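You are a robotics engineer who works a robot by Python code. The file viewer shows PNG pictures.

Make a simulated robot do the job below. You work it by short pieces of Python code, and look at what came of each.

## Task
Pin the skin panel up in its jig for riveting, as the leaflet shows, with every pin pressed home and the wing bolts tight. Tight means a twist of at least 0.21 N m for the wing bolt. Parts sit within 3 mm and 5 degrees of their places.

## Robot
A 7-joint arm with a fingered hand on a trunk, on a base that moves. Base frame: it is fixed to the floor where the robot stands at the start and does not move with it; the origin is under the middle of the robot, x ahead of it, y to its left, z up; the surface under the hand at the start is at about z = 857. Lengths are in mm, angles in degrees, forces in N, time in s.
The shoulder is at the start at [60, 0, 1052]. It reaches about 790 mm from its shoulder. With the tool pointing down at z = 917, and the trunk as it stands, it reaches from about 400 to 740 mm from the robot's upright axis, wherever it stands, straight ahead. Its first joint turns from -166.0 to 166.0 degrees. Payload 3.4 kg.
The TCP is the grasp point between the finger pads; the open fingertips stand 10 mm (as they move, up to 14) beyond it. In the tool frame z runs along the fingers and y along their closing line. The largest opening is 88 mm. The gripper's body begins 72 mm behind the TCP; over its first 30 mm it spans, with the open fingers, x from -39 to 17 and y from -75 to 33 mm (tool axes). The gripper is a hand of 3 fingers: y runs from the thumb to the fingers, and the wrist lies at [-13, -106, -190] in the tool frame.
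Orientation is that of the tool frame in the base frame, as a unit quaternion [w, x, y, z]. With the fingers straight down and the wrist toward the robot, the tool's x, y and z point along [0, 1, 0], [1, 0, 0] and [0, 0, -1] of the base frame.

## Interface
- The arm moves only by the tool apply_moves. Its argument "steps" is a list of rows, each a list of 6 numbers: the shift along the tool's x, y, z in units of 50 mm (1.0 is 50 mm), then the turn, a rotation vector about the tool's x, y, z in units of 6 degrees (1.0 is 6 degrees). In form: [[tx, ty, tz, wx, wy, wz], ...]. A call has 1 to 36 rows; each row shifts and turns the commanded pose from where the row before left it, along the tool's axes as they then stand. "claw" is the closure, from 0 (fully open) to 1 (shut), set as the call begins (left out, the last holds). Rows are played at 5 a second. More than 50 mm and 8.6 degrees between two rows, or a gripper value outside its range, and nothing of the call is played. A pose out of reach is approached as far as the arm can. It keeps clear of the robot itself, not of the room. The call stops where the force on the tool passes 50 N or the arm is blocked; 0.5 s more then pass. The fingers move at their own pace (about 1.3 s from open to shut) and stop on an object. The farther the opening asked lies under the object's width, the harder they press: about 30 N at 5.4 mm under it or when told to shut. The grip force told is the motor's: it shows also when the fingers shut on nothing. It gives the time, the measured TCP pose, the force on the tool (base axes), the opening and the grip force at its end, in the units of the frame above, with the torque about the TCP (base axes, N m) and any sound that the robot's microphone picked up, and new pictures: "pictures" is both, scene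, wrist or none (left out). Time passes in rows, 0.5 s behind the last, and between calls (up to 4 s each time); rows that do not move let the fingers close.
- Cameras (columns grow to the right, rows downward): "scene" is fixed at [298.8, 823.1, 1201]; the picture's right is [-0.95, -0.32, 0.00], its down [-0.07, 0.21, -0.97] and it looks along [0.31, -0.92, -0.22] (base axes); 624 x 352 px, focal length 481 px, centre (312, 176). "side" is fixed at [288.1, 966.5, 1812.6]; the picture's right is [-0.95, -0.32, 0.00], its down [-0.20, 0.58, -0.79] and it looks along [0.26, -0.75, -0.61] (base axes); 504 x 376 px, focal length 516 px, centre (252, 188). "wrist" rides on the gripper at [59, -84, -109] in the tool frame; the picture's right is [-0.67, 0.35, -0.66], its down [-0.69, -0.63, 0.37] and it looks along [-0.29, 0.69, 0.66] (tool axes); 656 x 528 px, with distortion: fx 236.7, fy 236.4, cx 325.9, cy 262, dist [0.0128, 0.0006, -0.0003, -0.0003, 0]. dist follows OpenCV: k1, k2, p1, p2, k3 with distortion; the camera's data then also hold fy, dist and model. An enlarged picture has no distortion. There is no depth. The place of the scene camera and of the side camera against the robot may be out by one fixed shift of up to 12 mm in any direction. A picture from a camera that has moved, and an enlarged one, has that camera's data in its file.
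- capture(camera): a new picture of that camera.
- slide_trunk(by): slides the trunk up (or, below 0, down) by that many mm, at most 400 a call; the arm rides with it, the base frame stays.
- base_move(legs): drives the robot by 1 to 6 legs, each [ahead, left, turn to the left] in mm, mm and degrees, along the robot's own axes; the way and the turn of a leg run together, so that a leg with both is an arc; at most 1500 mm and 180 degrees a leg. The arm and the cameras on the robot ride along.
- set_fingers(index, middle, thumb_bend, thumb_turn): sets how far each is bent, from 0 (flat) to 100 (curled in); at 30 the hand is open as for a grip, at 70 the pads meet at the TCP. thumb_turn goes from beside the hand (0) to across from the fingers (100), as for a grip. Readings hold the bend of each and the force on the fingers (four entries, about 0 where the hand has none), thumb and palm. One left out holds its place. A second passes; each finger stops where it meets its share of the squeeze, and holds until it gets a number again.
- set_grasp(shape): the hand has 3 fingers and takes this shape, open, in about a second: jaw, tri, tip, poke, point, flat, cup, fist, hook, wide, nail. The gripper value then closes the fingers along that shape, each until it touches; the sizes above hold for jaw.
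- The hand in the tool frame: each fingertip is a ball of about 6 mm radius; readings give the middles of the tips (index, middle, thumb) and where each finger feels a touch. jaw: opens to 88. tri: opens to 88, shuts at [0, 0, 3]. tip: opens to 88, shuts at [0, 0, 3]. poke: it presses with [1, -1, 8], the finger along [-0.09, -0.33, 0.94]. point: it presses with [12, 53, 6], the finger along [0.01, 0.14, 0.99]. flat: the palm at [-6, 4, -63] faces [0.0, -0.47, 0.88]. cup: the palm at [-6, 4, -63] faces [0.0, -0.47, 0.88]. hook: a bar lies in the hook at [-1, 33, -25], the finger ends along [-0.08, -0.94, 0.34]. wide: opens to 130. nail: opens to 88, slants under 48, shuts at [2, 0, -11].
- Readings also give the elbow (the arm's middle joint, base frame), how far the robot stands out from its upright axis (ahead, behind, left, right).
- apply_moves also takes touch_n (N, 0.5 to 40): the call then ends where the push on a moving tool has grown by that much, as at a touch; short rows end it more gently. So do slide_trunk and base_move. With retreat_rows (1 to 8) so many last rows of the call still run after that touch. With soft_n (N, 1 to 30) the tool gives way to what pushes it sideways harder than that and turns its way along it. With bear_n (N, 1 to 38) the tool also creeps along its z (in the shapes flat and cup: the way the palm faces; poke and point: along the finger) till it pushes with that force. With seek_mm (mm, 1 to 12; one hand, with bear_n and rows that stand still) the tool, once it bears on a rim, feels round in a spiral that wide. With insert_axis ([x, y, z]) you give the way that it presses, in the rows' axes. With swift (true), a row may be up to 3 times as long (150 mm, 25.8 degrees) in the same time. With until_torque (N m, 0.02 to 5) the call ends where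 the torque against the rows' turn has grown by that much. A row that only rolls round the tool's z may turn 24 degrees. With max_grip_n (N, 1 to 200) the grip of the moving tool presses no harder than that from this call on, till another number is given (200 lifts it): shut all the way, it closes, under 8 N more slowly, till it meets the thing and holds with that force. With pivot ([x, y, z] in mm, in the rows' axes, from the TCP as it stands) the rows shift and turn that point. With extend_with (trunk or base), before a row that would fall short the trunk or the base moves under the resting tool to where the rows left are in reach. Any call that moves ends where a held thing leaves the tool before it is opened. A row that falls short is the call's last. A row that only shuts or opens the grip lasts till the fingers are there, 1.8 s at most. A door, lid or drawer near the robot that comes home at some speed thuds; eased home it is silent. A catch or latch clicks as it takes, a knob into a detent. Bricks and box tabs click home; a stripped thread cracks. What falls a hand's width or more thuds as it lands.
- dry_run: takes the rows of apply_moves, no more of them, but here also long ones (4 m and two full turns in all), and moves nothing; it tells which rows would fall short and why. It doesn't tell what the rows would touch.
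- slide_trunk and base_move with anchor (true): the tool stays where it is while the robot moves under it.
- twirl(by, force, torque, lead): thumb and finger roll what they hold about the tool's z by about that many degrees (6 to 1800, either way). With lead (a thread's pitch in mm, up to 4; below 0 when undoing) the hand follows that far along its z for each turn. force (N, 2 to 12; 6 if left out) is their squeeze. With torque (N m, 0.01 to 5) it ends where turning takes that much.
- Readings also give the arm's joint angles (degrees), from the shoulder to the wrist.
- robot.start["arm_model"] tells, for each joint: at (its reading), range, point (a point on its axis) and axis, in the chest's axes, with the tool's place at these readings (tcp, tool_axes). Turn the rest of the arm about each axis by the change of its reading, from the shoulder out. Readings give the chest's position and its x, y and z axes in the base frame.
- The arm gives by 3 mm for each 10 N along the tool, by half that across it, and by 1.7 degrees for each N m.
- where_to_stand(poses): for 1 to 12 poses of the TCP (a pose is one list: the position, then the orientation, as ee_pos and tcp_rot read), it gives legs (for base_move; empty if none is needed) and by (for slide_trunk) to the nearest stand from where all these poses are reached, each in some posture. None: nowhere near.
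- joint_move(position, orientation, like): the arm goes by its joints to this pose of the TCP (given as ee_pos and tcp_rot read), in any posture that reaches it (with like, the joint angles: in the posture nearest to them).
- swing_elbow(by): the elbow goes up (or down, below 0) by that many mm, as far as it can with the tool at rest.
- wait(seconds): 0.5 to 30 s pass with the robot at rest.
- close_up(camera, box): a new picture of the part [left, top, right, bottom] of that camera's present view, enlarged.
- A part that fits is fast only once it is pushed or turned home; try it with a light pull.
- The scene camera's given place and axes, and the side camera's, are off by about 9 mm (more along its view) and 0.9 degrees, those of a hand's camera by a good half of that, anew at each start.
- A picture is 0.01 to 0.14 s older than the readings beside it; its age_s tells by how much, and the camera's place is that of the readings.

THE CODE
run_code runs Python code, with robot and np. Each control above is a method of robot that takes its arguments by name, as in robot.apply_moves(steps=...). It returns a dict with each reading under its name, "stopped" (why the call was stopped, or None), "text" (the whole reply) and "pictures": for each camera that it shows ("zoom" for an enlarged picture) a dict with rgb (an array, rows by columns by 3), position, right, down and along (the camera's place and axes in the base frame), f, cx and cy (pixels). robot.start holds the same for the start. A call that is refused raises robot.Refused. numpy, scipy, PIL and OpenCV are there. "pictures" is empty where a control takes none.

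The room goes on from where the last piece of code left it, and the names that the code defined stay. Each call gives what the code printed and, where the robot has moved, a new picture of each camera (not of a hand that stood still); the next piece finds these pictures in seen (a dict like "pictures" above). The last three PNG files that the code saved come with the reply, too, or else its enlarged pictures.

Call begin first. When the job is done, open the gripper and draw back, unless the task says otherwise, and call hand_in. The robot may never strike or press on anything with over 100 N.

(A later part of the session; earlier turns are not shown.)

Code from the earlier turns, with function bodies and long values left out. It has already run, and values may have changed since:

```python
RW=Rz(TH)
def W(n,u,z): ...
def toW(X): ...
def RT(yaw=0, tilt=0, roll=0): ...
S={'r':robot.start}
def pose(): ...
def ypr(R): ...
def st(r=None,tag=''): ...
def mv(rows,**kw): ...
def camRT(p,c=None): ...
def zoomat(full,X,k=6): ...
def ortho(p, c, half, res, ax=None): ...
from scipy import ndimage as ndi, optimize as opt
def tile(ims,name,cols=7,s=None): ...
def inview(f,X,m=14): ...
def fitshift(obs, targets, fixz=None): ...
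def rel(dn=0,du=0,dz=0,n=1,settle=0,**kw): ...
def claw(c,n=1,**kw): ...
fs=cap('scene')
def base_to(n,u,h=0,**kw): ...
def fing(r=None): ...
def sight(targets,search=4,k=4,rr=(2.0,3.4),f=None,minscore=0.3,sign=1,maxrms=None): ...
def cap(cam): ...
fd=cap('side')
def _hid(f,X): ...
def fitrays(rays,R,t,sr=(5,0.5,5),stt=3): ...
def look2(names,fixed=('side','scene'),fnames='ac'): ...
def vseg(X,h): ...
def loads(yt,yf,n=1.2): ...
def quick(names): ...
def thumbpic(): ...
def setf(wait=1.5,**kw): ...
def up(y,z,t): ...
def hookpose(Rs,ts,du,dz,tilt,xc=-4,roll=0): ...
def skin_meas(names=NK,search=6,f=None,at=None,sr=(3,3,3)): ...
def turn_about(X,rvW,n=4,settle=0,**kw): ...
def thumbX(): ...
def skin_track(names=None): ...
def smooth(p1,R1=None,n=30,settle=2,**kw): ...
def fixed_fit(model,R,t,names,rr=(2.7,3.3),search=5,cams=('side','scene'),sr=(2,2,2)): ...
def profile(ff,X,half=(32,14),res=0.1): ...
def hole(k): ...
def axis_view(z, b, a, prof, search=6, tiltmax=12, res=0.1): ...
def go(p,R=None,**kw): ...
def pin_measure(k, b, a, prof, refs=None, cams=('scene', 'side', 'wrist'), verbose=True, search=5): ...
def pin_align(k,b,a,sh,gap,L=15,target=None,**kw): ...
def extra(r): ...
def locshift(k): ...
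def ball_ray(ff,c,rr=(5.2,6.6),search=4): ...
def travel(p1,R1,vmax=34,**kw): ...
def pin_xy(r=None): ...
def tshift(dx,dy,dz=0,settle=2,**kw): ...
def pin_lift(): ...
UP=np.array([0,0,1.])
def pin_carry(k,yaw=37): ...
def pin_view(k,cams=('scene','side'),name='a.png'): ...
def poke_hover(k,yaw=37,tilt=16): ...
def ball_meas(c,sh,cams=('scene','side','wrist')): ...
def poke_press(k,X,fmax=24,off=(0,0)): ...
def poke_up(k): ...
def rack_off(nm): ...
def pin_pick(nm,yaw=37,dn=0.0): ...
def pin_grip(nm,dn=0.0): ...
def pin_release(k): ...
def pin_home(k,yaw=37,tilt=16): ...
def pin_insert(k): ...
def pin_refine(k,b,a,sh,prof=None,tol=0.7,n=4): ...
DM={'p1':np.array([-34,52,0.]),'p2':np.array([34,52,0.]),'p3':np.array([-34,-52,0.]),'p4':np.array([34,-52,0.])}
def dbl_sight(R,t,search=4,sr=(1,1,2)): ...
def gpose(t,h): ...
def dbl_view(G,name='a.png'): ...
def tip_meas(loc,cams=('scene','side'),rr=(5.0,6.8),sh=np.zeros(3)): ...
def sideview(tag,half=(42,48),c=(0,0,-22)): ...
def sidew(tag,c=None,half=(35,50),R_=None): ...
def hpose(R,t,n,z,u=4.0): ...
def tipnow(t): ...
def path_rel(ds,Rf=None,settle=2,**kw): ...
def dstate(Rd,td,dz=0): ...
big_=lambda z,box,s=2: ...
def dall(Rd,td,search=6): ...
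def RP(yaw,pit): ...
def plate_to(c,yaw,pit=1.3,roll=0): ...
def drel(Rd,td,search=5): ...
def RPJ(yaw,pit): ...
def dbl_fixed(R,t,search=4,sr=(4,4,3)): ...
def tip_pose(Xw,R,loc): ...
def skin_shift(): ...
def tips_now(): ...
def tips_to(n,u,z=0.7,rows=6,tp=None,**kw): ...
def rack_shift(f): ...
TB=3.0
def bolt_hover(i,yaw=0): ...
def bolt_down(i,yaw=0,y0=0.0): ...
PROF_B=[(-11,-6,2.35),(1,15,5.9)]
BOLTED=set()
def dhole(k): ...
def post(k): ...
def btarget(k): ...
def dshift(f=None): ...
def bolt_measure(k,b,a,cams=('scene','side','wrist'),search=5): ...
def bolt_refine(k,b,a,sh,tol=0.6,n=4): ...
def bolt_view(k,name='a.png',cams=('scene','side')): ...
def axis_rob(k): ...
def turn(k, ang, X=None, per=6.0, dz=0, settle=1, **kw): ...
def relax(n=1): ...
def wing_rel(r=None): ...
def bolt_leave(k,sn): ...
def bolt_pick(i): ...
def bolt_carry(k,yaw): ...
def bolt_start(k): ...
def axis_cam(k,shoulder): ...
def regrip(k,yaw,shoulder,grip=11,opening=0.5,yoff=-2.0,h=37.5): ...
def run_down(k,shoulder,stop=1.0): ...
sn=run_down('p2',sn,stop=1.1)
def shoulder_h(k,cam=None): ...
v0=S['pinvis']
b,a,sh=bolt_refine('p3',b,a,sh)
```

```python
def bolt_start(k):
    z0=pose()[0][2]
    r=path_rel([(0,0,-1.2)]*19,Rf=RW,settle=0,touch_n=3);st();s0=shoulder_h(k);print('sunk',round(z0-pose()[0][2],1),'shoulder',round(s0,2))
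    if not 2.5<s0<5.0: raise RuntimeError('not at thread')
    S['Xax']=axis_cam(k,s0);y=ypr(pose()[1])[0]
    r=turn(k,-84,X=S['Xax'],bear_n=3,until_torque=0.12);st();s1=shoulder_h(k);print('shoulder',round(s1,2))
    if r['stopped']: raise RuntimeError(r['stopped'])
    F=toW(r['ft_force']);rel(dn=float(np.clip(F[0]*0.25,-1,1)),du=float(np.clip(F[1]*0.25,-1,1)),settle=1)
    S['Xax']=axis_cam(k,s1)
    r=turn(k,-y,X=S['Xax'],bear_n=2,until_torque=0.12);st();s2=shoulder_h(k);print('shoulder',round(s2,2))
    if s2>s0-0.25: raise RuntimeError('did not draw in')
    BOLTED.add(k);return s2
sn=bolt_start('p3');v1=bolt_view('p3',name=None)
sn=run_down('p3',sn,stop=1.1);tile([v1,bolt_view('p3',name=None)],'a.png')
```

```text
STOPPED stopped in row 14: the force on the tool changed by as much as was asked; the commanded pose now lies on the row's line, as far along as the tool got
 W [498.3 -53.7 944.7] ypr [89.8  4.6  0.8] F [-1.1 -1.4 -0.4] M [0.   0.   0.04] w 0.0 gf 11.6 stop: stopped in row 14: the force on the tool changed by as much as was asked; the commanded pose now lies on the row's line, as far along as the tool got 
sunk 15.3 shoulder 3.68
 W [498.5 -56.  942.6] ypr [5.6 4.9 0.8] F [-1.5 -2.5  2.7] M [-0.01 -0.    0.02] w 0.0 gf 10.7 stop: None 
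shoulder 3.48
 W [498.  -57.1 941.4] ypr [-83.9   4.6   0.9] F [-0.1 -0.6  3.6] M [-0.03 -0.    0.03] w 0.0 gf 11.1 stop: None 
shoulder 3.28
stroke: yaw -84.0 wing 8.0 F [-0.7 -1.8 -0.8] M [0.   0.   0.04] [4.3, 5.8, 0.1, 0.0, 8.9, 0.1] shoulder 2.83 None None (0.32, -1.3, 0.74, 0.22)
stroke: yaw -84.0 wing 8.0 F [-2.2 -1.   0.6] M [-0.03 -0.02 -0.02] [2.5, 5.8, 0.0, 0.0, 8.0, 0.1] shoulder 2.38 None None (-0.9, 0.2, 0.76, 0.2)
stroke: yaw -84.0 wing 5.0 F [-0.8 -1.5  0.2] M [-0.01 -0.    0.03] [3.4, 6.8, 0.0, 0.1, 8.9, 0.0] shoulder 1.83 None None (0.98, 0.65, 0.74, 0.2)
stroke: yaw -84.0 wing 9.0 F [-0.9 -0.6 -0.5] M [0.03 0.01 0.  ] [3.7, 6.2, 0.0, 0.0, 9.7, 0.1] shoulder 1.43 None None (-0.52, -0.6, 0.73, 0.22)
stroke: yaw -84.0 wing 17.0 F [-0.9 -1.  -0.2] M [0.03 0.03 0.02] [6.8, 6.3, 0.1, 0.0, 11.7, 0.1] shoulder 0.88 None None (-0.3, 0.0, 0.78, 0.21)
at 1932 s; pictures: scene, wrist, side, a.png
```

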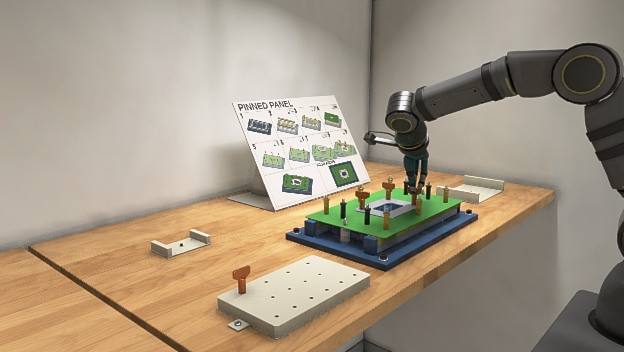

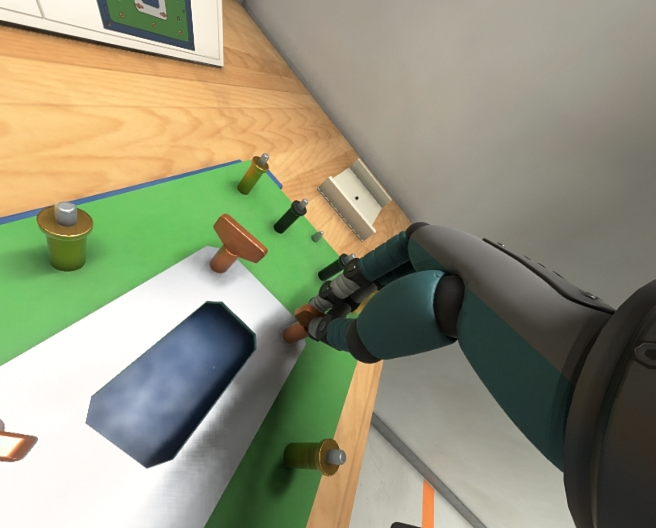

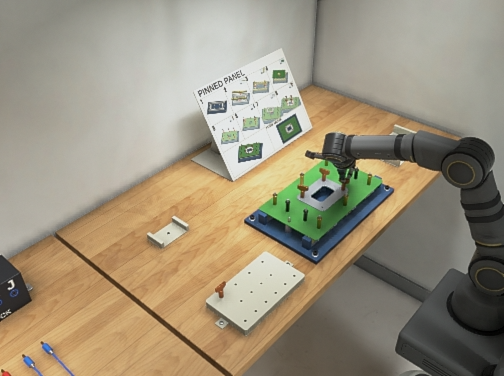

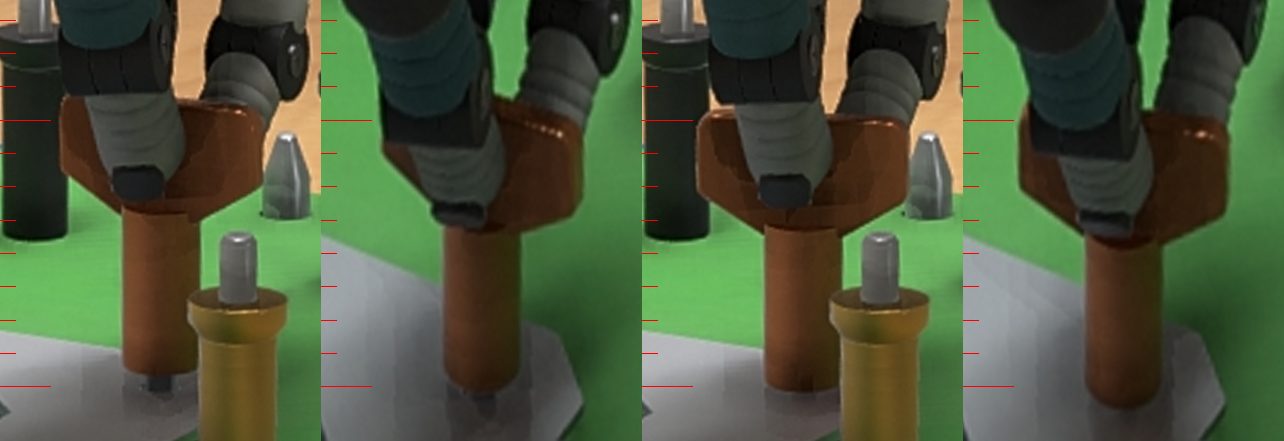

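```python
bolt_leave('p3',sn)
travel(pose()[0],RT(0,TB));base_to(-18,85)
bolt_pick(3)
PROF_B_SAVE=PROF_B;PROF_B=[(3,9,5.9),(9,16,5.9)]
b,a,sh=bolt_carry('p1',90);v0=S['pinvis']
b,a,sh=bolt_refine('p1',b,a,sh);st();tile([v0,S['pinvis']],'a.png',cols=1)
```

```text
p3 wing 113.0
base [-15.6  84.   -0.4] None
sh [ 0.02 -0.97 -1.31] 0.05 6
 W [509.6 442.1 907.6] ypr [-0.2  3.2  0.1] F [ 0.3  1.1 -0.7] M [-0.01  0.01  0.  ] w 27.8 gf 0.1 stop: None 
bolt in tool [-1.16 -2.44  2.92] 0.11 5
bolt in tool [-0.14 -1.49  3.58] 0.17 5
   tips [[8.0, 3.4, 4.2], [-6.7, 5.2, 2.9], [-0.3, -8.1, 2.0]] ff [6.4, 4.9, 0.0, 0.1, 11.0, 0.1] touch [[6.6, 0.7, 3.1], [-6.6, 0.5, 3.1], [0.1, -5.0, 3.0]] bend [70.0, 70.0, 68.0, 100.0]
 W [496.6  49.6 966.8] ypr [90.1  2.9 -0. ] F [ 0.1 -0.9  0. ] M [-0.01 -0.02  0.03] w 0.2 gf 11.0 stop: None 
   tips [[7.2, 3.4, 3.8], [-7.5, 5.4, 4.1], [-0.4, -7.8, 1.9]] ff [6.0, 4.7, 0.1, 0.0, 10.7, 0.1] touch [[7.2, -0.6, 3.1], [-6.7, 2.8, 2.7], [-0.1, -4.2, 3.0]] bend [70.0, 70.0, 69.0, 100.0]
[35.0, 38.1, 30.8, 61.8, 20.9, 91.2, -100.0]
bolt tip-hole [-1.44 -2.58 10.34] tilt [1.06 3.39] scores [0.85, 0.5, 0.78] res 1.4 refs 0 sh [ 0.   0.  -0.8]
bolt tip-hole [-0.88 -0.11  3.02] tilt [ 2.41 -1.05] scores [0.8, 0.53, 0.66] res 2.3 refs 0 sh [ 0.   0.  -0.8]
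bolt tip-hole [2.89 2.08 3.07] tilt [-4.61 -3.09] scores [0.79, 0.56, 0.73] res 2.3 refs 0 sh [ 0.   0.  -0.8]
bolt tip-hole [-0.57 -1.37  3.05] tilt [2.73 3.99] scores [0.8, 0.51, 0.69] res 8.4 refs 1 sh [-0.09  0.22 -0.8 ]
bolt tip-hole [-1.95  3.86  3.1 ] tilt [ 3.44 -5.67] scores [0.79, 0.56, 0.6] res 4.0 refs 0 sh [ 0.   0.  -0.8]
Traceback (most recent call last):
  File "code206", line 6, in <module>
    b,a,sh=bolt_refine('p1',b,a,sh);st();tile([v0,S['pinvis']],'a.png',cols=1)
           ~~~~~~~~~~~^^^^^^^^^^^^^
  File "code195", line 23, in bolt_refine
    if np.hypot(d[0],d[1])>1.1: raise RuntimeError('not aligned')
                                ^^^^^^^^^^^^^^^^^^^^^^^^^^^^^^^^^
RuntimeError: not aligned
at 1977 s; pictures: scene, wrist, side, 3624_zoom.png, 3625_zoom.png, 3626_zoom.png
```

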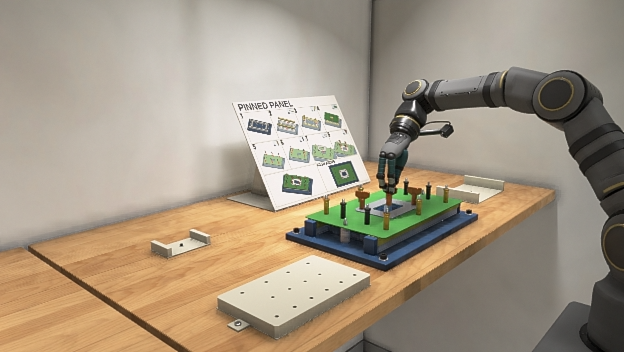

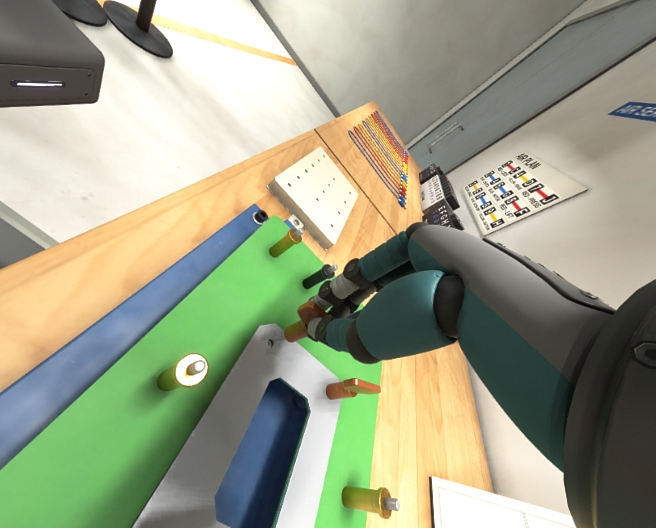

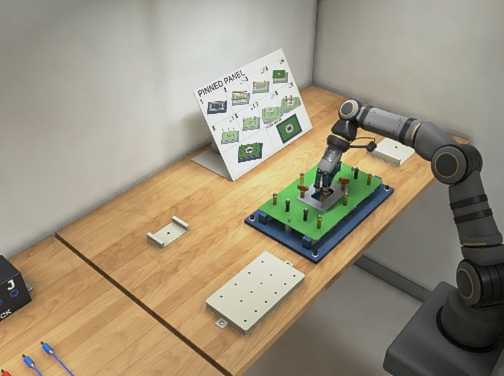

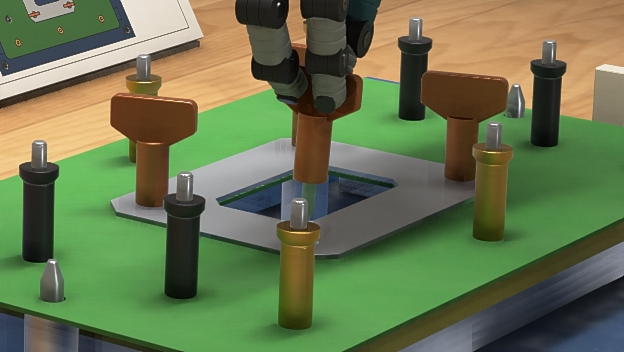

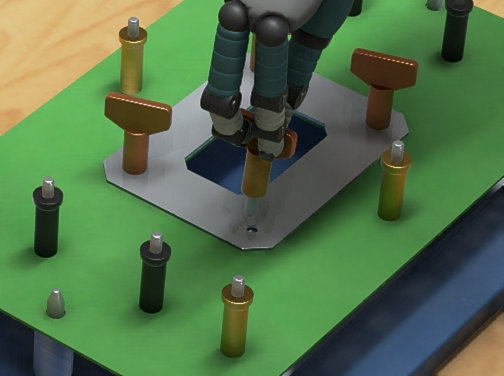

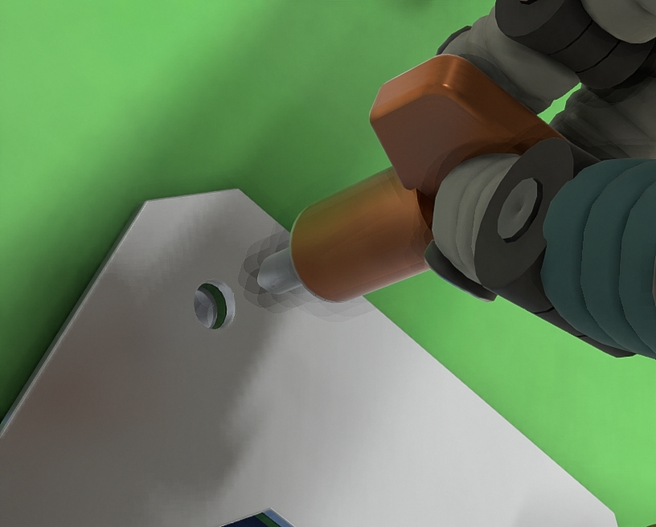

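```python
st();fing()
Rt=RT(90,4.5,0.3);h=btarget('p1')
go(h+[0,0,37+15+5]-Rt@[0,-2,0],Rt,step=2,astep=1.2,settle=2,touch_n=2);st()
p,R=pose();b=p+R@[0,-2,0]-[0,0,36.2]
def dshift(f=None):
    f=f or cap('wrist');T={n:dhole(n) for n in DM if n not in BOLTED};T={n:X for n,X in T.items() if inview(f,X,20)}
    o=sight(T,f=f,rr=(2.7,3.3),search=3.5,k=4,minscore=0.4)
    if len(o)>=2: return fitshift(o,T)[0],len(o)
    if len(o)==1: return fitshift(o,T,fixz=-0.8)[0],1
    return np.array([0,0,-0.8]),0
PROF_B=[(-5,-2.5,2.35),(1,9,5.9)]
b,a,sh=bolt_measure('p1',b,UP,search=4);tile([S['pinvis']]+S['ims'],'a.png',cols=2)
```

```text
W [495.6  50.5 960.9] ypr [90.3  6.3 -1.4] F [-0.4  0.1 -0.2] M [0.01 0.01 0.02] w 0.2 gf 11.3 stop: None 
   tips [[7.5, 3.5, 4.4], [-6.8, 4.5, 3.5], [0.5, -7.7, 3.3]] ff [5.6, 4.9, 0.0, 0.1, 10.5, 0.0] touch [[7.3, 0.3, 4.1], [-8.0, 0.6, 2.7], [-0.1, -4.8, 3.5]] bend [70.0, 70.0, 69.0, 100.0]
 W [497.5  48.8 960.8] ypr [90.1  4.5  0.1] F [-0.   0.1 -0.2] M [0.01 0.03 0.02] w 0.2 gf 10.8 stop: None 
bolt tip-hole [ 0.82 -0.65  6.26] tilt [-0.68 -0.85] scores [0.73, 0.57, 0.76] res 1.9 refs 1 sh [-0.79 -0.7  -0.8 ]
at 1978 s; pictures: scene, wrist, side, a.png
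```

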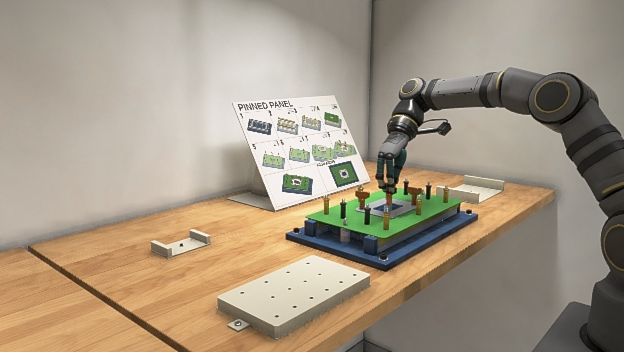

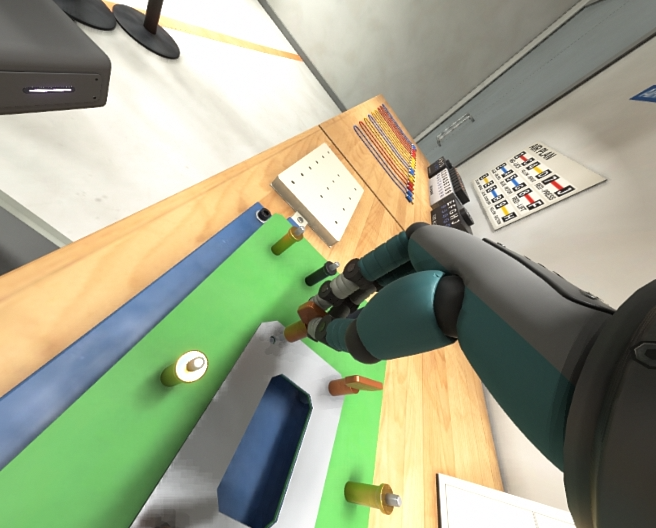

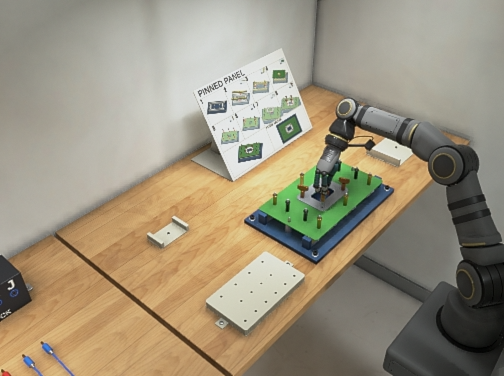

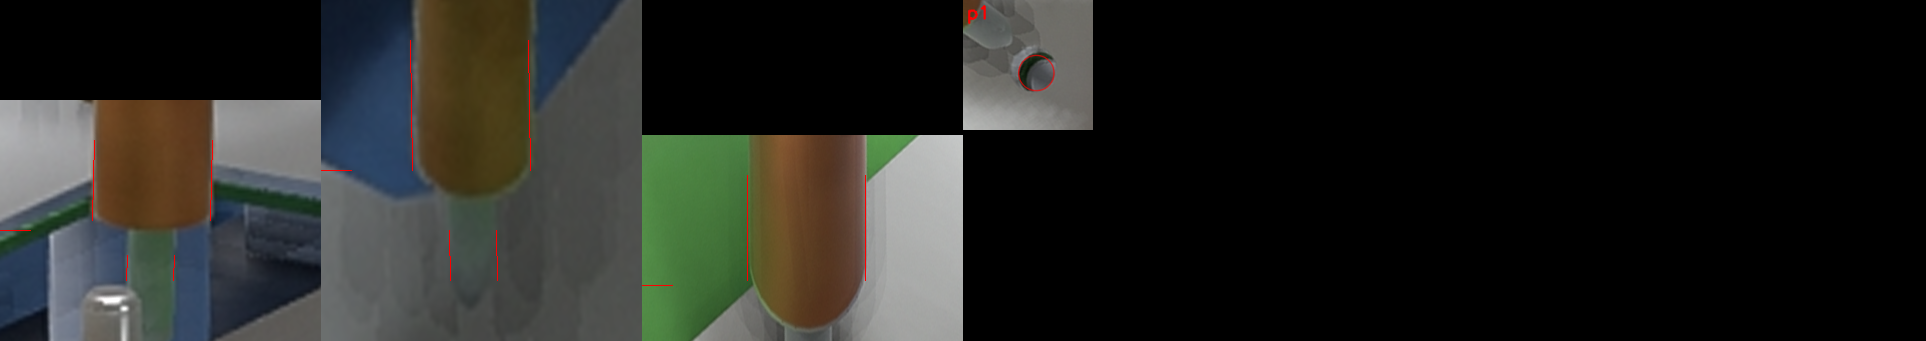

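```python
rel(dn=-0.7,du=0.55,dz=-3,n=2,settle=2)
b,a,sh=bolt_measure('p1',b+W(-0.7,0.55,-2),UP,search=3);v0=S['pinvis']
d=b-15*a-btarget('p1')
if np.hypot(d[0],d[1])<1.3:
    sn=bolt_start('p1')
tile([v0,bolt_view('p1',name=None)],'a.png')
```

```text
bolt tip-hole [0.61 0.12 4.26] tilt [-0.53 -0.79] scores [0.65, 0.56, 0.8] res 0.4 refs 1 sh [ 0.59 -0.11 -0.8 ]
STOPPED stopped in row 14: the force on the tool changed by as much as was asked; the commanded pose now lies on the row's line, as far along as the tool got
 W [497.3  48.8 942.3] ypr [90.1  4.5  0.2] F [-0.4  0.6 -1.3] M [-0.01  0.02 -0.02] w 0.2 gf 10.9 stop: stopped in row 14: the force on the tool changed by as much as was asked; the commanded pose now lies on the row's line, as far along as the tool got 
sunk 16.5 shoulder 4.17
 W [499.2  49.3 941.2] ypr [5.7 4.7 0.2] F [1.1 0.5 2.8] M [-0.01 -0.01  0.03] w 0.2 gf 10.8 stop: None 
shoulder 3.87
 W [497.6  46.  940.9] ypr [-84.    4.5   0.3] F [-0.4  1.7  0.4] M [ 0.02  0.01 -0.01] w 0.2 gf 11.2 stop: None 
shoulder 3.62
at 1990 s; pictures: scene, wrist, side, a.png
```

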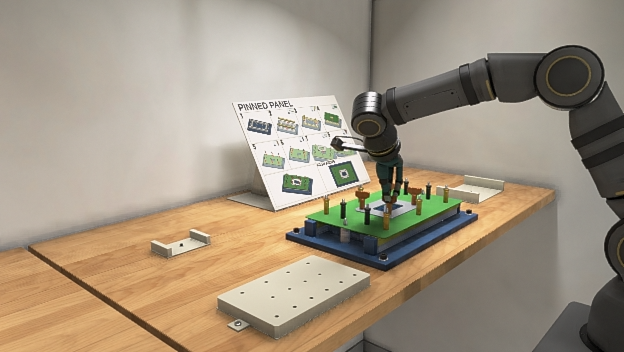

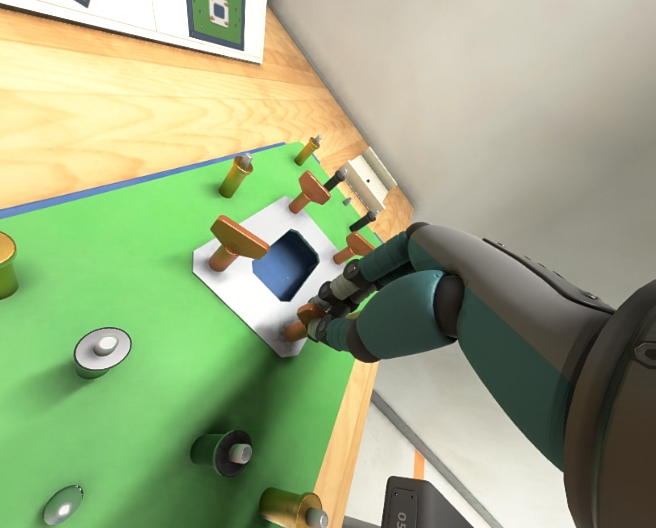

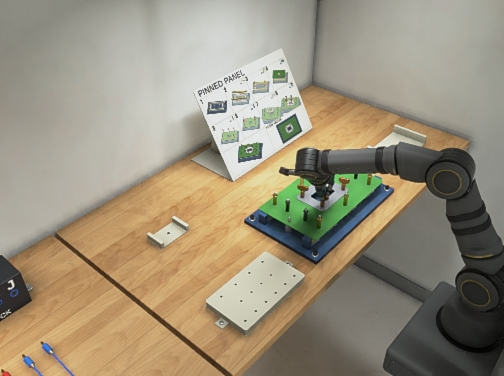

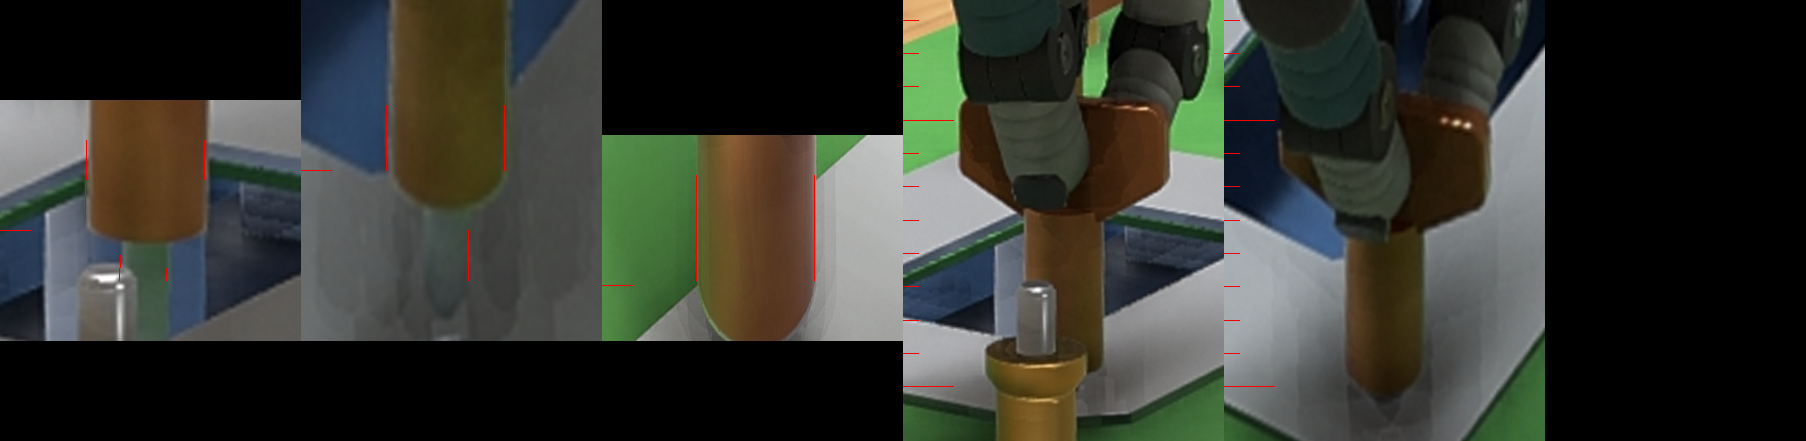

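```python
def run_down(k,shoulder,stop=1.0,corr=0.0,nmax=9):
    for it in range(nmax):
        if shoulder<=stop: break
        y=ypr(pose()[1])[0];y_hi=y+180
        r=regrip(k,y_hi,max(shoulder,0));ff=r['finger forces']
        if min(ff[0]+ff[1],ff[4])<4: fing();raise RuntimeError('no grip')
        relax()
        S['Xax']=axis_cam(k,max(shoulder,0))
        r=turn(k,-180,X=S['Xax'],per=7.5 if shoulder>0.8 else 5.3,dz=-0.5 if shoulder>0.6 else -0.2,until_torque=0.12)
        sn=shoulder_h(k)-corr;print('stroke: yaw',ypr(pose()[1])[0].round(0),'wing',wing_rel().round(0),'F',toW(r['ft_force']).round(1),'M',toW(r['moment']).round(2),r['finger forces'],'shoulder',round(sn,2),r['stopped'],extra(r).get('heard'),S['axdbg'])
        if r['stopped'] or sn>shoulder-0.1 or abs(wing_rel())>28: return sn
        shoulder=sn
    return shoulder
sn=run_down('p1',sn-0.3,stop=0.6,corr=0.3);fing();print(S['r']['text']);bolt_view('p1');
```

```text
stroke: yaw -84.0 wing -0.0 F [-1.5  0.8  0.4] M [-0.01  0.01  0.03] [2.8, 6.8, 0.1, 0.1, 10.7, 0.0] shoulder 2.77 None None (-1.2, 0.4, 0.74, 0.24)
stroke: yaw -84.0 wing 7.0 F [-1.3  0.8 -1.3] M [0.   0.02 0.  ] [4.0, 6.3, 0.1, 0.0, 10.4, 0.1] shoulder 2.22 None None (0.8, -0.05, 0.75, 0.23)
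stroke: yaw -84.0 wing -1.0 F [-0.3 -1.   0.7] M [-0.02  0.    0.03] [3.9, 7.3, 0.1, 0.0, 10.2, 0.0] shoulder 1.67 None None (-0.7, -0.7, 0.72, 0.25)
stroke: yaw -84.0 wing -4.0 F [ 0.5 -1.7 -1. ] M [-0.03 -0.    0.04] [4.3, 7.3, 0.1, 0.0, 10.7, 0.1] shoulder 1.07 None None (-0.5, -0.1, 0.7, 0.23)
stroke: yaw -84.0 wing 22.0 F [-3.2 -3.3  0.3] M [-0.04 -0.02  0.05] [6.4, 5.6, 0.1, 0.0, 10.4, 0.0] shoulder 0.42 None None (-0.7, 0.05, 0.74, 0.25)
   tips [[7.1, 0.8, 2.8], [-7.0, 6.6, 3.5], [-1.1, -9.3, 1.5]] ff [6.4, 5.6, 0.1, 0.0, 10.4, 0.0] touch [[6.2, -2.1, 3.4], [-8.5, 3.1, 3.0], [-0.5, -5.2, 1.9]] bend [70.0, 70.0, 66.0, 100.0]
clock: 2080.8
ee_pos: [479.0, -144.5, 939.9]
tcp_rot: [0.05, 0.989, -0.141, -0.01]
ft_force: [-4.2, -1.9, 0.3]
moment: [-0.04, 0.0, 0.05]
grip_width: 1.4
grasp_force: 11.3
shape: tri
bend: [70.0, 70.0, 66.0, 100.0]
finger forces: [6.4, 5.6, 0.1, 0.0, 10.4, 0.0]
fingertips: [[7.1, 0.8, 2.8], [-7.0, 6.6, 3.5], [-1.1, -9.3, 1.5]]
touch: [[6.2, -2.1, 3.4], [-8.5, 3.1, 3.0], [-0.5, -5.2, 1.9]]
joint angles: [1.4, 24.3, 16.9, 85.5, -49.6, 83.2, 109.7]
elbow: [201.4, 13.7, 1185.3]
joints allow a turn about the tool's z of: [50.0, -210.0]
trunk travel left (down, up): [-435.0, 155.0]
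robot x, y, heading: [17.1, 83.7, -22.5]
stands out: [581.0, 274.0, 281.0, 268.0]
chest position: [15.4, 84.2, 962.0]
chest axes: [[0.9239, -0.3827, 0.0003], [0.3827, 0.9239, -0.0002], [-0.0002, 0.0003, 1.0]]
at 2081 s; pictures: scene, wrist, side, a.png
```

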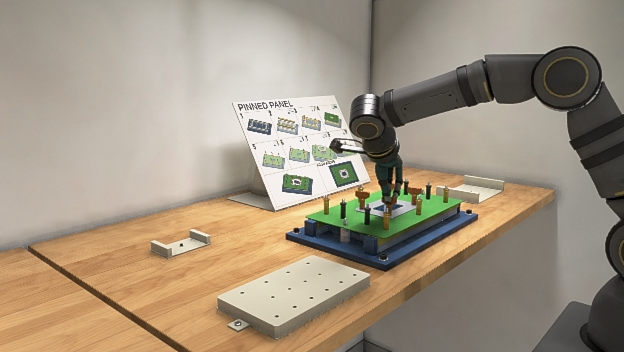

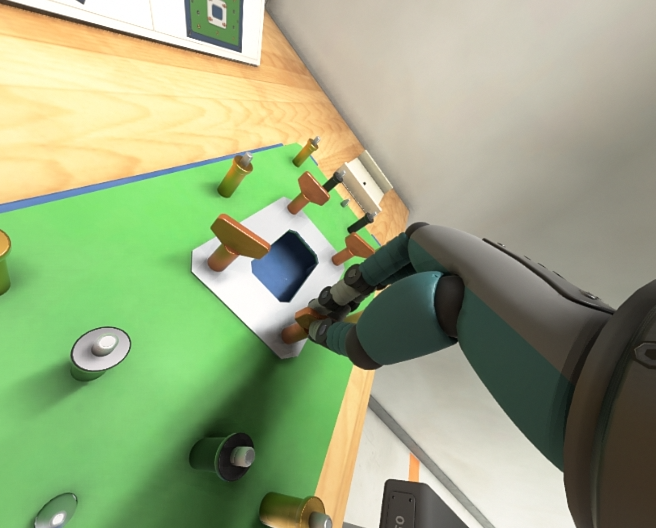

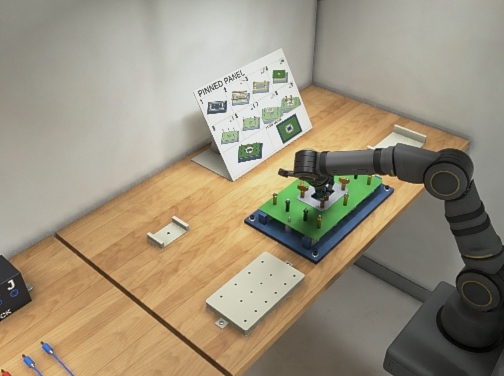

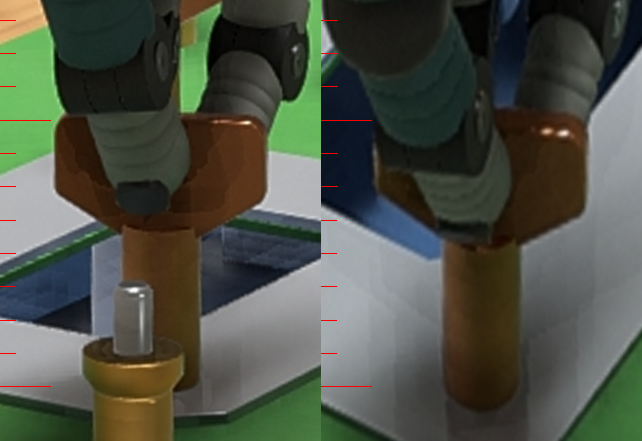

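```python
def Mz(n=4):
    ms=[];Fs=[]
    for i in range(n):
        r=mv([[0]*6]);ms.append(r['moment']);Fs.append(r['ft_force'])
    m=np.mean(ms,0);F=np.mean(Fs,0);p=pose()[0];d=S['Xax']-p;d[2]=0
    return (m-np.cross(d,F))[2],toW(F)
def tline(tag=''):
    m,F=Mz(3);r=S['r'];print(tag,'yaw',ypr(pose()[1])[0].round(0),'Mz',round(m,3),'F',F.round(1),'ff',r['finger forces'],'wing',wing_rel().round(0),'gf',r['grasp_force'],extra(r).get('heard'));return m
k='p1';r=regrip(k,96,0.5,grip=15);relax();S['Xax']=axis_cam(k,0.5);m0=tline('start')
for i in range(12):
    r=turn(k,-15,X=S['Xax'],per=3.75,dz=-0.04,until_torque=0.15,settle=0);m=tline(str(r['stopped'])[:12]+str(extra(r).get('heard')))
    if m>0.12 or r['stopped'] or abs(wing_rel())>35: break
fing();print(shoulder_h(k));bolt_view(k);
```

```text
start yaw 96.0 Mz 0.018 F [-0.8 -2.8 -0.3] ff [5.3, 6.8, 0.0, 0.0, 14.1, 0.0] wing 11.0 gf 15.1 None
NoneNone yaw 81.0 Mz 0.851 F [ 0.5 -2.8  0.2] ff [5.1, 6.7, 0.0, 0.0, 14.7, 0.1] wing 9.0 gf 14.7 None
   tips [[7.9, 3.9, 2.1], [-8.1, 6.3, 3.4], [0.1, -6.6, 2.4]] ff [5.1, 6.7, 0.0, 0.0, 14.7, 0.1] touch [[7.5, 1.1, 2.4], [-8.4, 3.2, 2.0], [-0.4, -3.0, 3.4]] bend [71.0, 70.0, 70.0, 100.0]
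0.8674178294406074
at 2097 s; pictures: scene, wrist, side, a.png
```

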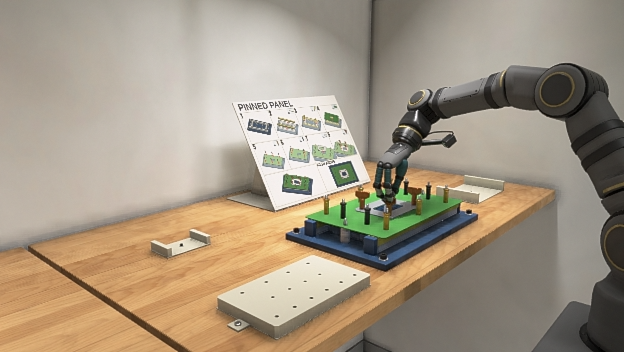

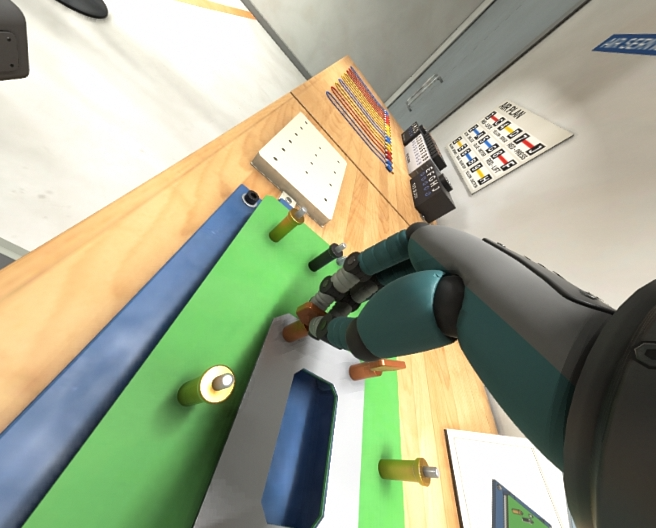

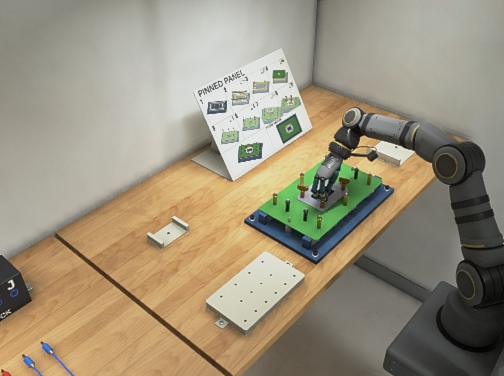

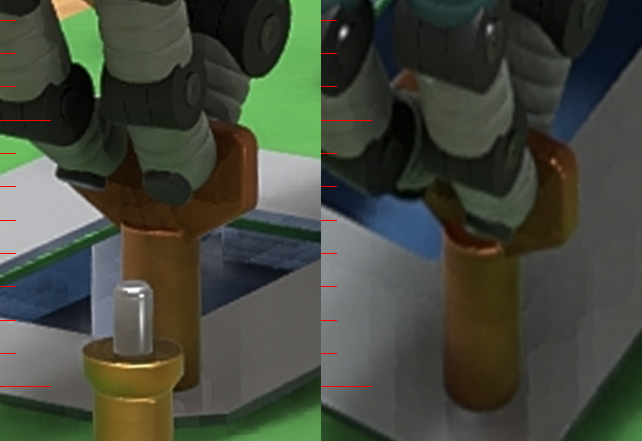

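```python
def Mz(n=4):
    ms=[];Fs=[]
    for i in range(n):
        r=mv([[0]*6]);ms.append(r['moment']);Fs.append(r['ft_force'])
    m=np.mean(ms,0);F=np.mean(Fs,0);p=pose()[0];d=(S['Xax']-p)/1000;d[2]=0
    return (m-np.cross(d,F))[2],toW(F)
tline('now')
for i in range(11):
    r=turn(k,-15,X=S['Xax'],per=3.75,dz=-0.04,until_torque=0.15,settle=0);m=tline(str(r['stopped'])[:12]+str(extra(r).get('heard')))
    if m>0.12 or r['stopped'] or abs(wing_rel())>35: break
fing();print(shoulder_h(k));bolt_view(k);
```

```text
now yaw 81.0 Mz 0.024 F [ 1.2 -2.9  0.2] ff [5.2, 6.7, 0.0, 0.1, 14.7, 0.1] wing 9.0 gf 14.9 None
NoneNone yaw 66.0 Mz 0.038 F [ 1.4 -2.4  0.8] ff [5.3, 7.4, 0.0, 0.1, 15.2, 0.0] wing 2.0 gf 15.0 None
NoneNone yaw 51.0 Mz 0.042 F [ 2.2 -2.1  0.1] ff [5.9, 7.5, 0.1, 0.2, 14.2, 0.0] wing 2.0 gf 14.6 None
NoneNone yaw 36.0 Mz 0.019 F [-0.  -4.  -0.2] ff [5.4, 6.8, 0.0, 0.0, 14.8, 0.1] wing 2.0 gf 15.2 None
NoneNone yaw 21.0 Mz 0.01 F [-0.6 -2.7  0. ] ff [6.1, 6.7, 0.1, 0.0, 14.6, 0.0] wing 10.0 gf 14.7 None
NoneNone yaw 6.0 Mz 0.011 F [ 0.1 -4.4 -0.6] ff [6.2, 7.2, 0.1, 0.1, 14.1, 0.0] wing 10.0 gf 14.6 None
NoneNone yaw -9.0 Mz 0.031 F [ 1.2 -6.6  0. ] ff [6.0, 8.5, 0.0, 0.0, 13.9, 0.0] wing 18.0 gf 14.5 None
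NoneNone yaw -24.0 Mz 0.031 F [ 0.5 -6.2  1. ] ff [6.9, 9.4, 0.0, 0.1, 14.5, 0.1] wing 13.0 gf 14.8 None
NoneNone yaw -39.0 Mz 0.043 F [-0.8 -5.8  0.4] ff [6.5, 8.9, 0.0, 0.1, 13.3, 0.1] wing 6.0 gf 14.3 None
NoneNone yaw -54.0 Mz 0.045 F [-0.9 -8.1 -0.1] ff [7.5, 10.3, 0.0, 0.0, 11.5, 0.0] wing 6.0 gf 14.9 None
NoneNone yaw -69.0 Mz 0.052 F [-0.8 -7.9  0.5] ff [7.6, 10.7, 0.0, 0.0, 11.4, 0.1] wing 2.0 gf 15.5 None
NoneNone yaw -84.0 Mz 0.033 F [-1.  -8.9  0.2] ff [7.9, 11.2, 0.1, 0.0, 10.5, 0.0] wing 2.0 gf 15.0 None
   tips [[8.2, 5.9, 3.3], [-5.0, 6.3, 3.0], [1.5, -5.5, 2.1]] ff [7.9, 11.2, 0.1, 0.0, 10.5, 0.0] touch [[7.1, 3.0, 3.4], [-5.3, 4.1, 2.2], [0.9, -2.1, 1.9]] bend [70.0, 69.0, 70.0, 100.0]
0.21741782944060883
at 2123 s; pictures: scene, wrist, side, a.png
```

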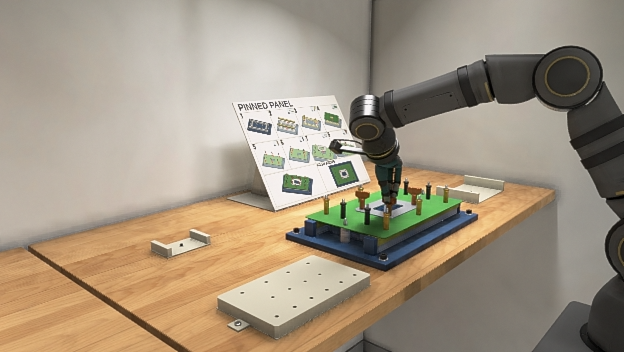

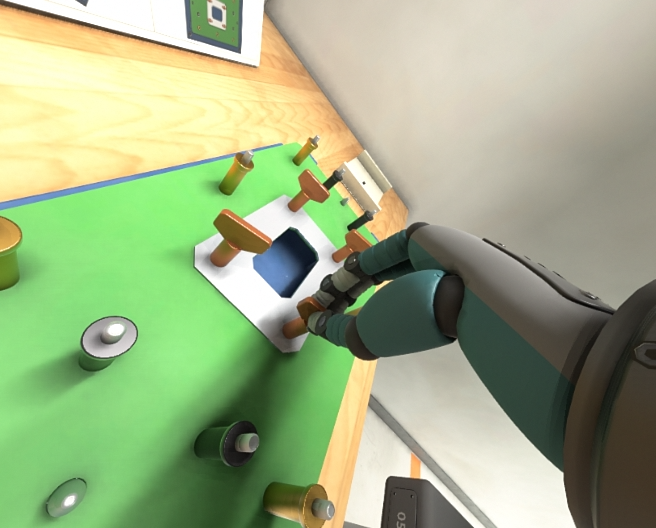

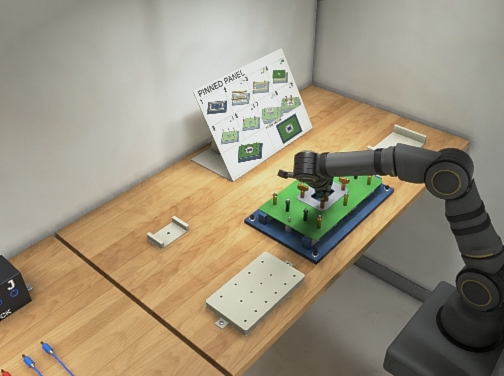

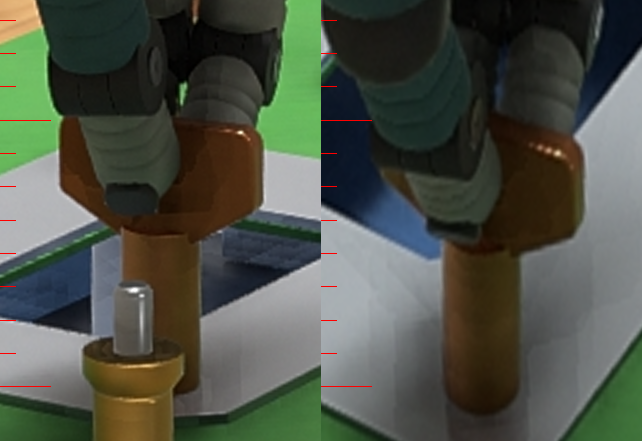

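```python
def unload(F):
    if np.hypot(F[0],F[1])>2.5 or abs(F[2])>3:
        d=np.clip(F*np.array([0.25,0.25,0.25]),-1.5,1.5);rel(dn=d[0],du=d[1],dz=d[2])
def tighten_steps(k,target,step=12,ymin=-86,wmax=40,tq=0.15):
    m=0
    while ypr(pose()[1])[0]-step>=ymin:
        r=turn(k,-step,X=S['Xax'],per=3,dz=-0.02,until_torque=tq,settle=0);h=extra(r).get('heard')
        m,F=Mz(3);r2=S['r'];print('yaw',ypr(pose()[1])[0].round(0),'Mz',round(m,3),'F',F.round(1),'ff',[r2['finger forces'][i] for i in (0,1,4)],'wing',wing_rel().round(0),'gf',r2['grasp_force'],h,str(r['stopped'])[:30])
        if m>target or r['stopped'] or abs(wing_rel())>wmax: break
        unload(F)
    return m
r=regrip(k,96,0.0,grip=15);relax();S['Xax']=axis_cam(k,0.0);tline('start')
m=tighten_steps(k,0.12);fing();print(shoulder_h(k));bolt_view(k);
```

```text
start yaw 96.0 Mz -0.018 F [ 0.4 -0.8  0.2] ff [10.7, 6.8, 0.0, 0.0, 16.9, 0.0] wing 12.0 gf 14.9 None
yaw 84.0 Mz 0.036 F [ 1.2  0.5 -0.2] ff [9.8, 8.6, 17.7] wing 11.0 gf 15.0 None None
yaw 72.0 Mz 0.0 F [ 4.1  0.8 -0.2] ff [10.4, 6.5, 16.6] wing 12.0 gf 15.2 None None
yaw 60.0 Mz 0.006 F [ 3.6 -2.2  0.5] ff [9.9, 6.8, 16.6] wing -2.0 gf 14.5 None None
yaw 48.0 Mz -0.01 F [-1.9 -0.1  0.4] ff [8.1, 7.4, 16.9] wing 6.0 gf 15.6 None None
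yaw 36.0 Mz 0.015 F [-2.2  2.1  0.2] ff [6.7, 8.6, 15.1] wing 12.0 gf 14.8 None None
yaw 25.0 Mz 0.028 F [-0.3 -0.3 -0.3] ff [8.2, 8.8, 17.6] wing 4.0 gf 15.0 None None
yaw 12.0 Mz 0.019 F [-2.3  0.6 -0. ] ff [6.1, 8.1, 16.9] wing 5.0 gf 14.8 None None
yaw 0.0 Mz 0.022 F [-0.4 -0.2  0.1] ff [6.5, 9.0, 15.5] wing 6.0 gf 15.5 None None
yaw -11.0 Mz 0.042 F [0.8 2.8 0.2] ff [6.5, 9.1, 15.1] wing 6.0 gf 15.2 None None
yaw -24.0 Mz 0.029 F [-1.8  0.8  0.2] ff [4.8, 8.9, 15.7] wing 8.0 gf 14.5 None None
yaw -36.0 Mz 0.044 F [-0.3  1.7 -0. ] ff [6.4, 8.7, 16.2] wing 6.0 gf 14.8 None None
yaw -48.0 Mz 0.061 F [-1.   0.6 -0.4] ff [6.5, 9.2, 17.1] wing 8.0 gf 15.3 None None
yaw -60.0 Mz 0.047 F [-2.3  1.9  0.3] ff [6.3, 8.8, 17.9] wing 8.0 gf 15.4 None None
yaw -71.0 Mz 0.047 F [ 1.5  0.7 -0.3] ff [6.8, 9.4, 16.2] wing 6.0 gf 15.1 None None
yaw -83.0 Mz 0.06 F [ 1.  -2.4  0.1] ff [8.3, 10.7, 16.4] wing 6.0 gf 15.1 None None
   tips [[8.0, 3.2, 4.1], [-7.4, 4.9, 1.5], [-0.2, -7.8, 3.1]] ff [7.9, 9.6, 0.0, 0.0, 17.2, 0.0] touch [[7.0, 0.3, 3.8], [-6.6, 2.1, 2.1], [0.9, -4.3, 2.8]] bend [70.0, 71.0, 69.0, 100.0]
-0.5825821705593919
at 2178 s; pictures: scene, wrist, side, a.png
```

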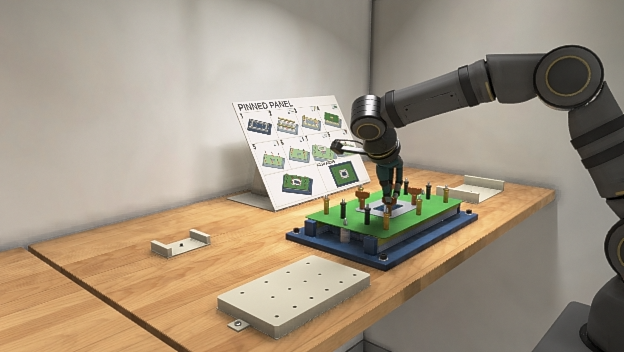

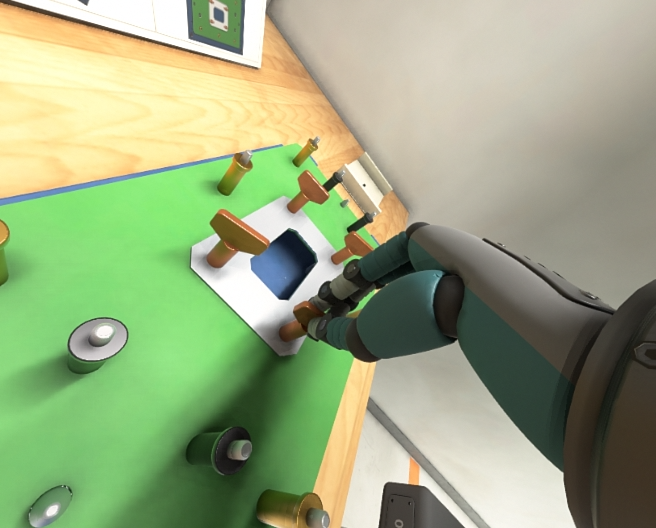

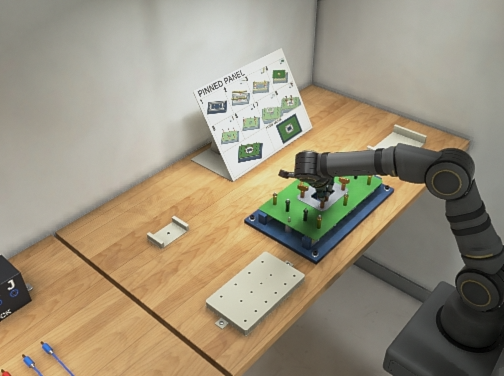

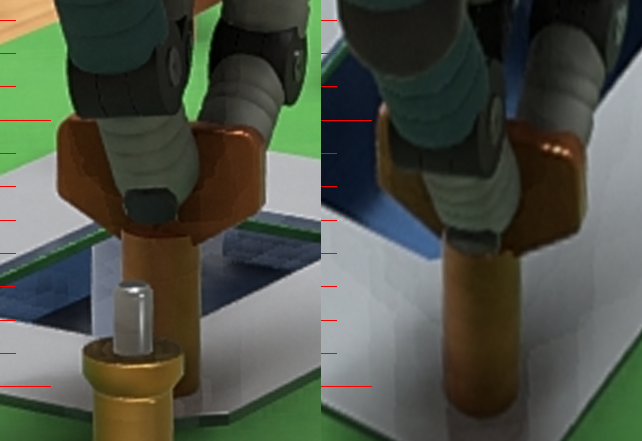

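```python
r=regrip(k,96,0.0,grip=15,h=38.5);relax();S['Xax']=axis_cam(k,0.0);tline('start')
m=tighten_steps(k,0.16);fing();print(shoulder_h(k));bolt_view(k);
```

```text
start yaw 96.0 Mz 0.02 F [ 2.2  1.1 -0.2] ff [3.5, 9.9, 0.0, 0.1, 12.9, 0.0] wing 5.0 gf 14.6 None
yaw 84.0 Mz 0.047 F [ 1.8  1.1 -0.3] ff [4.2, 10.3, 13.0] wing -3.0 gf 15.6 None None
yaw 72.0 Mz 0.073 F [-1.3  2.  -0.1] ff [3.5, 11.2, 13.4] wing 0.0 gf 15.4 None None
yaw 60.0 Mz 0.093 F [-1.7  1.4 -0.3] ff [2.8, 11.6, 13.8] wing 0.0 gf 15.0 None None
yaw 48.0 Mz 0.081 F [-1.3  1.7 -0.4] ff [1.6, 12.1, 12.9] wing 3.0 gf 15.5 None None
yaw 36.0 Mz 0.105 F [-1.3  1.9 -0.1] ff [1.5, 12.5, 13.6] wing 8.0 gf 14.9 None None
yaw 24.0 Mz 0.136 F [ 0.4  3.  -0. ] ff [1.4, 13.5, 13.2] wing 8.0 gf 15.1 None None
yaw 12.0 Mz 0.154 F [0.1 1.6 0.3] ff [1.2, 14.0, 14.1] wing 7.0 gf 15.3 None None
yaw -0.0 Mz 0.185 F [0.6 2.  0.2] ff [0.9, 15.1, 14.7] wing 12.0 gf 14.6 None None
   tips [[5.8, 3.3, 2.4], [-7.2, 6.0, 3.9], [-1.3, -9.2, 1.6]] ff [0.9, 15.1, 0.0, 0.0, 14.7, 0.1] touch [[5.4, -2.3, 2.3], [-7.3, 3.1, 3.1], [0.7, -6.2, 1.8]] bend [71.0, 70.0, 66.0, 100.0]
-0.28258217055939117
at 2210 s; pictures: scene, wrist, side, a.png
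```

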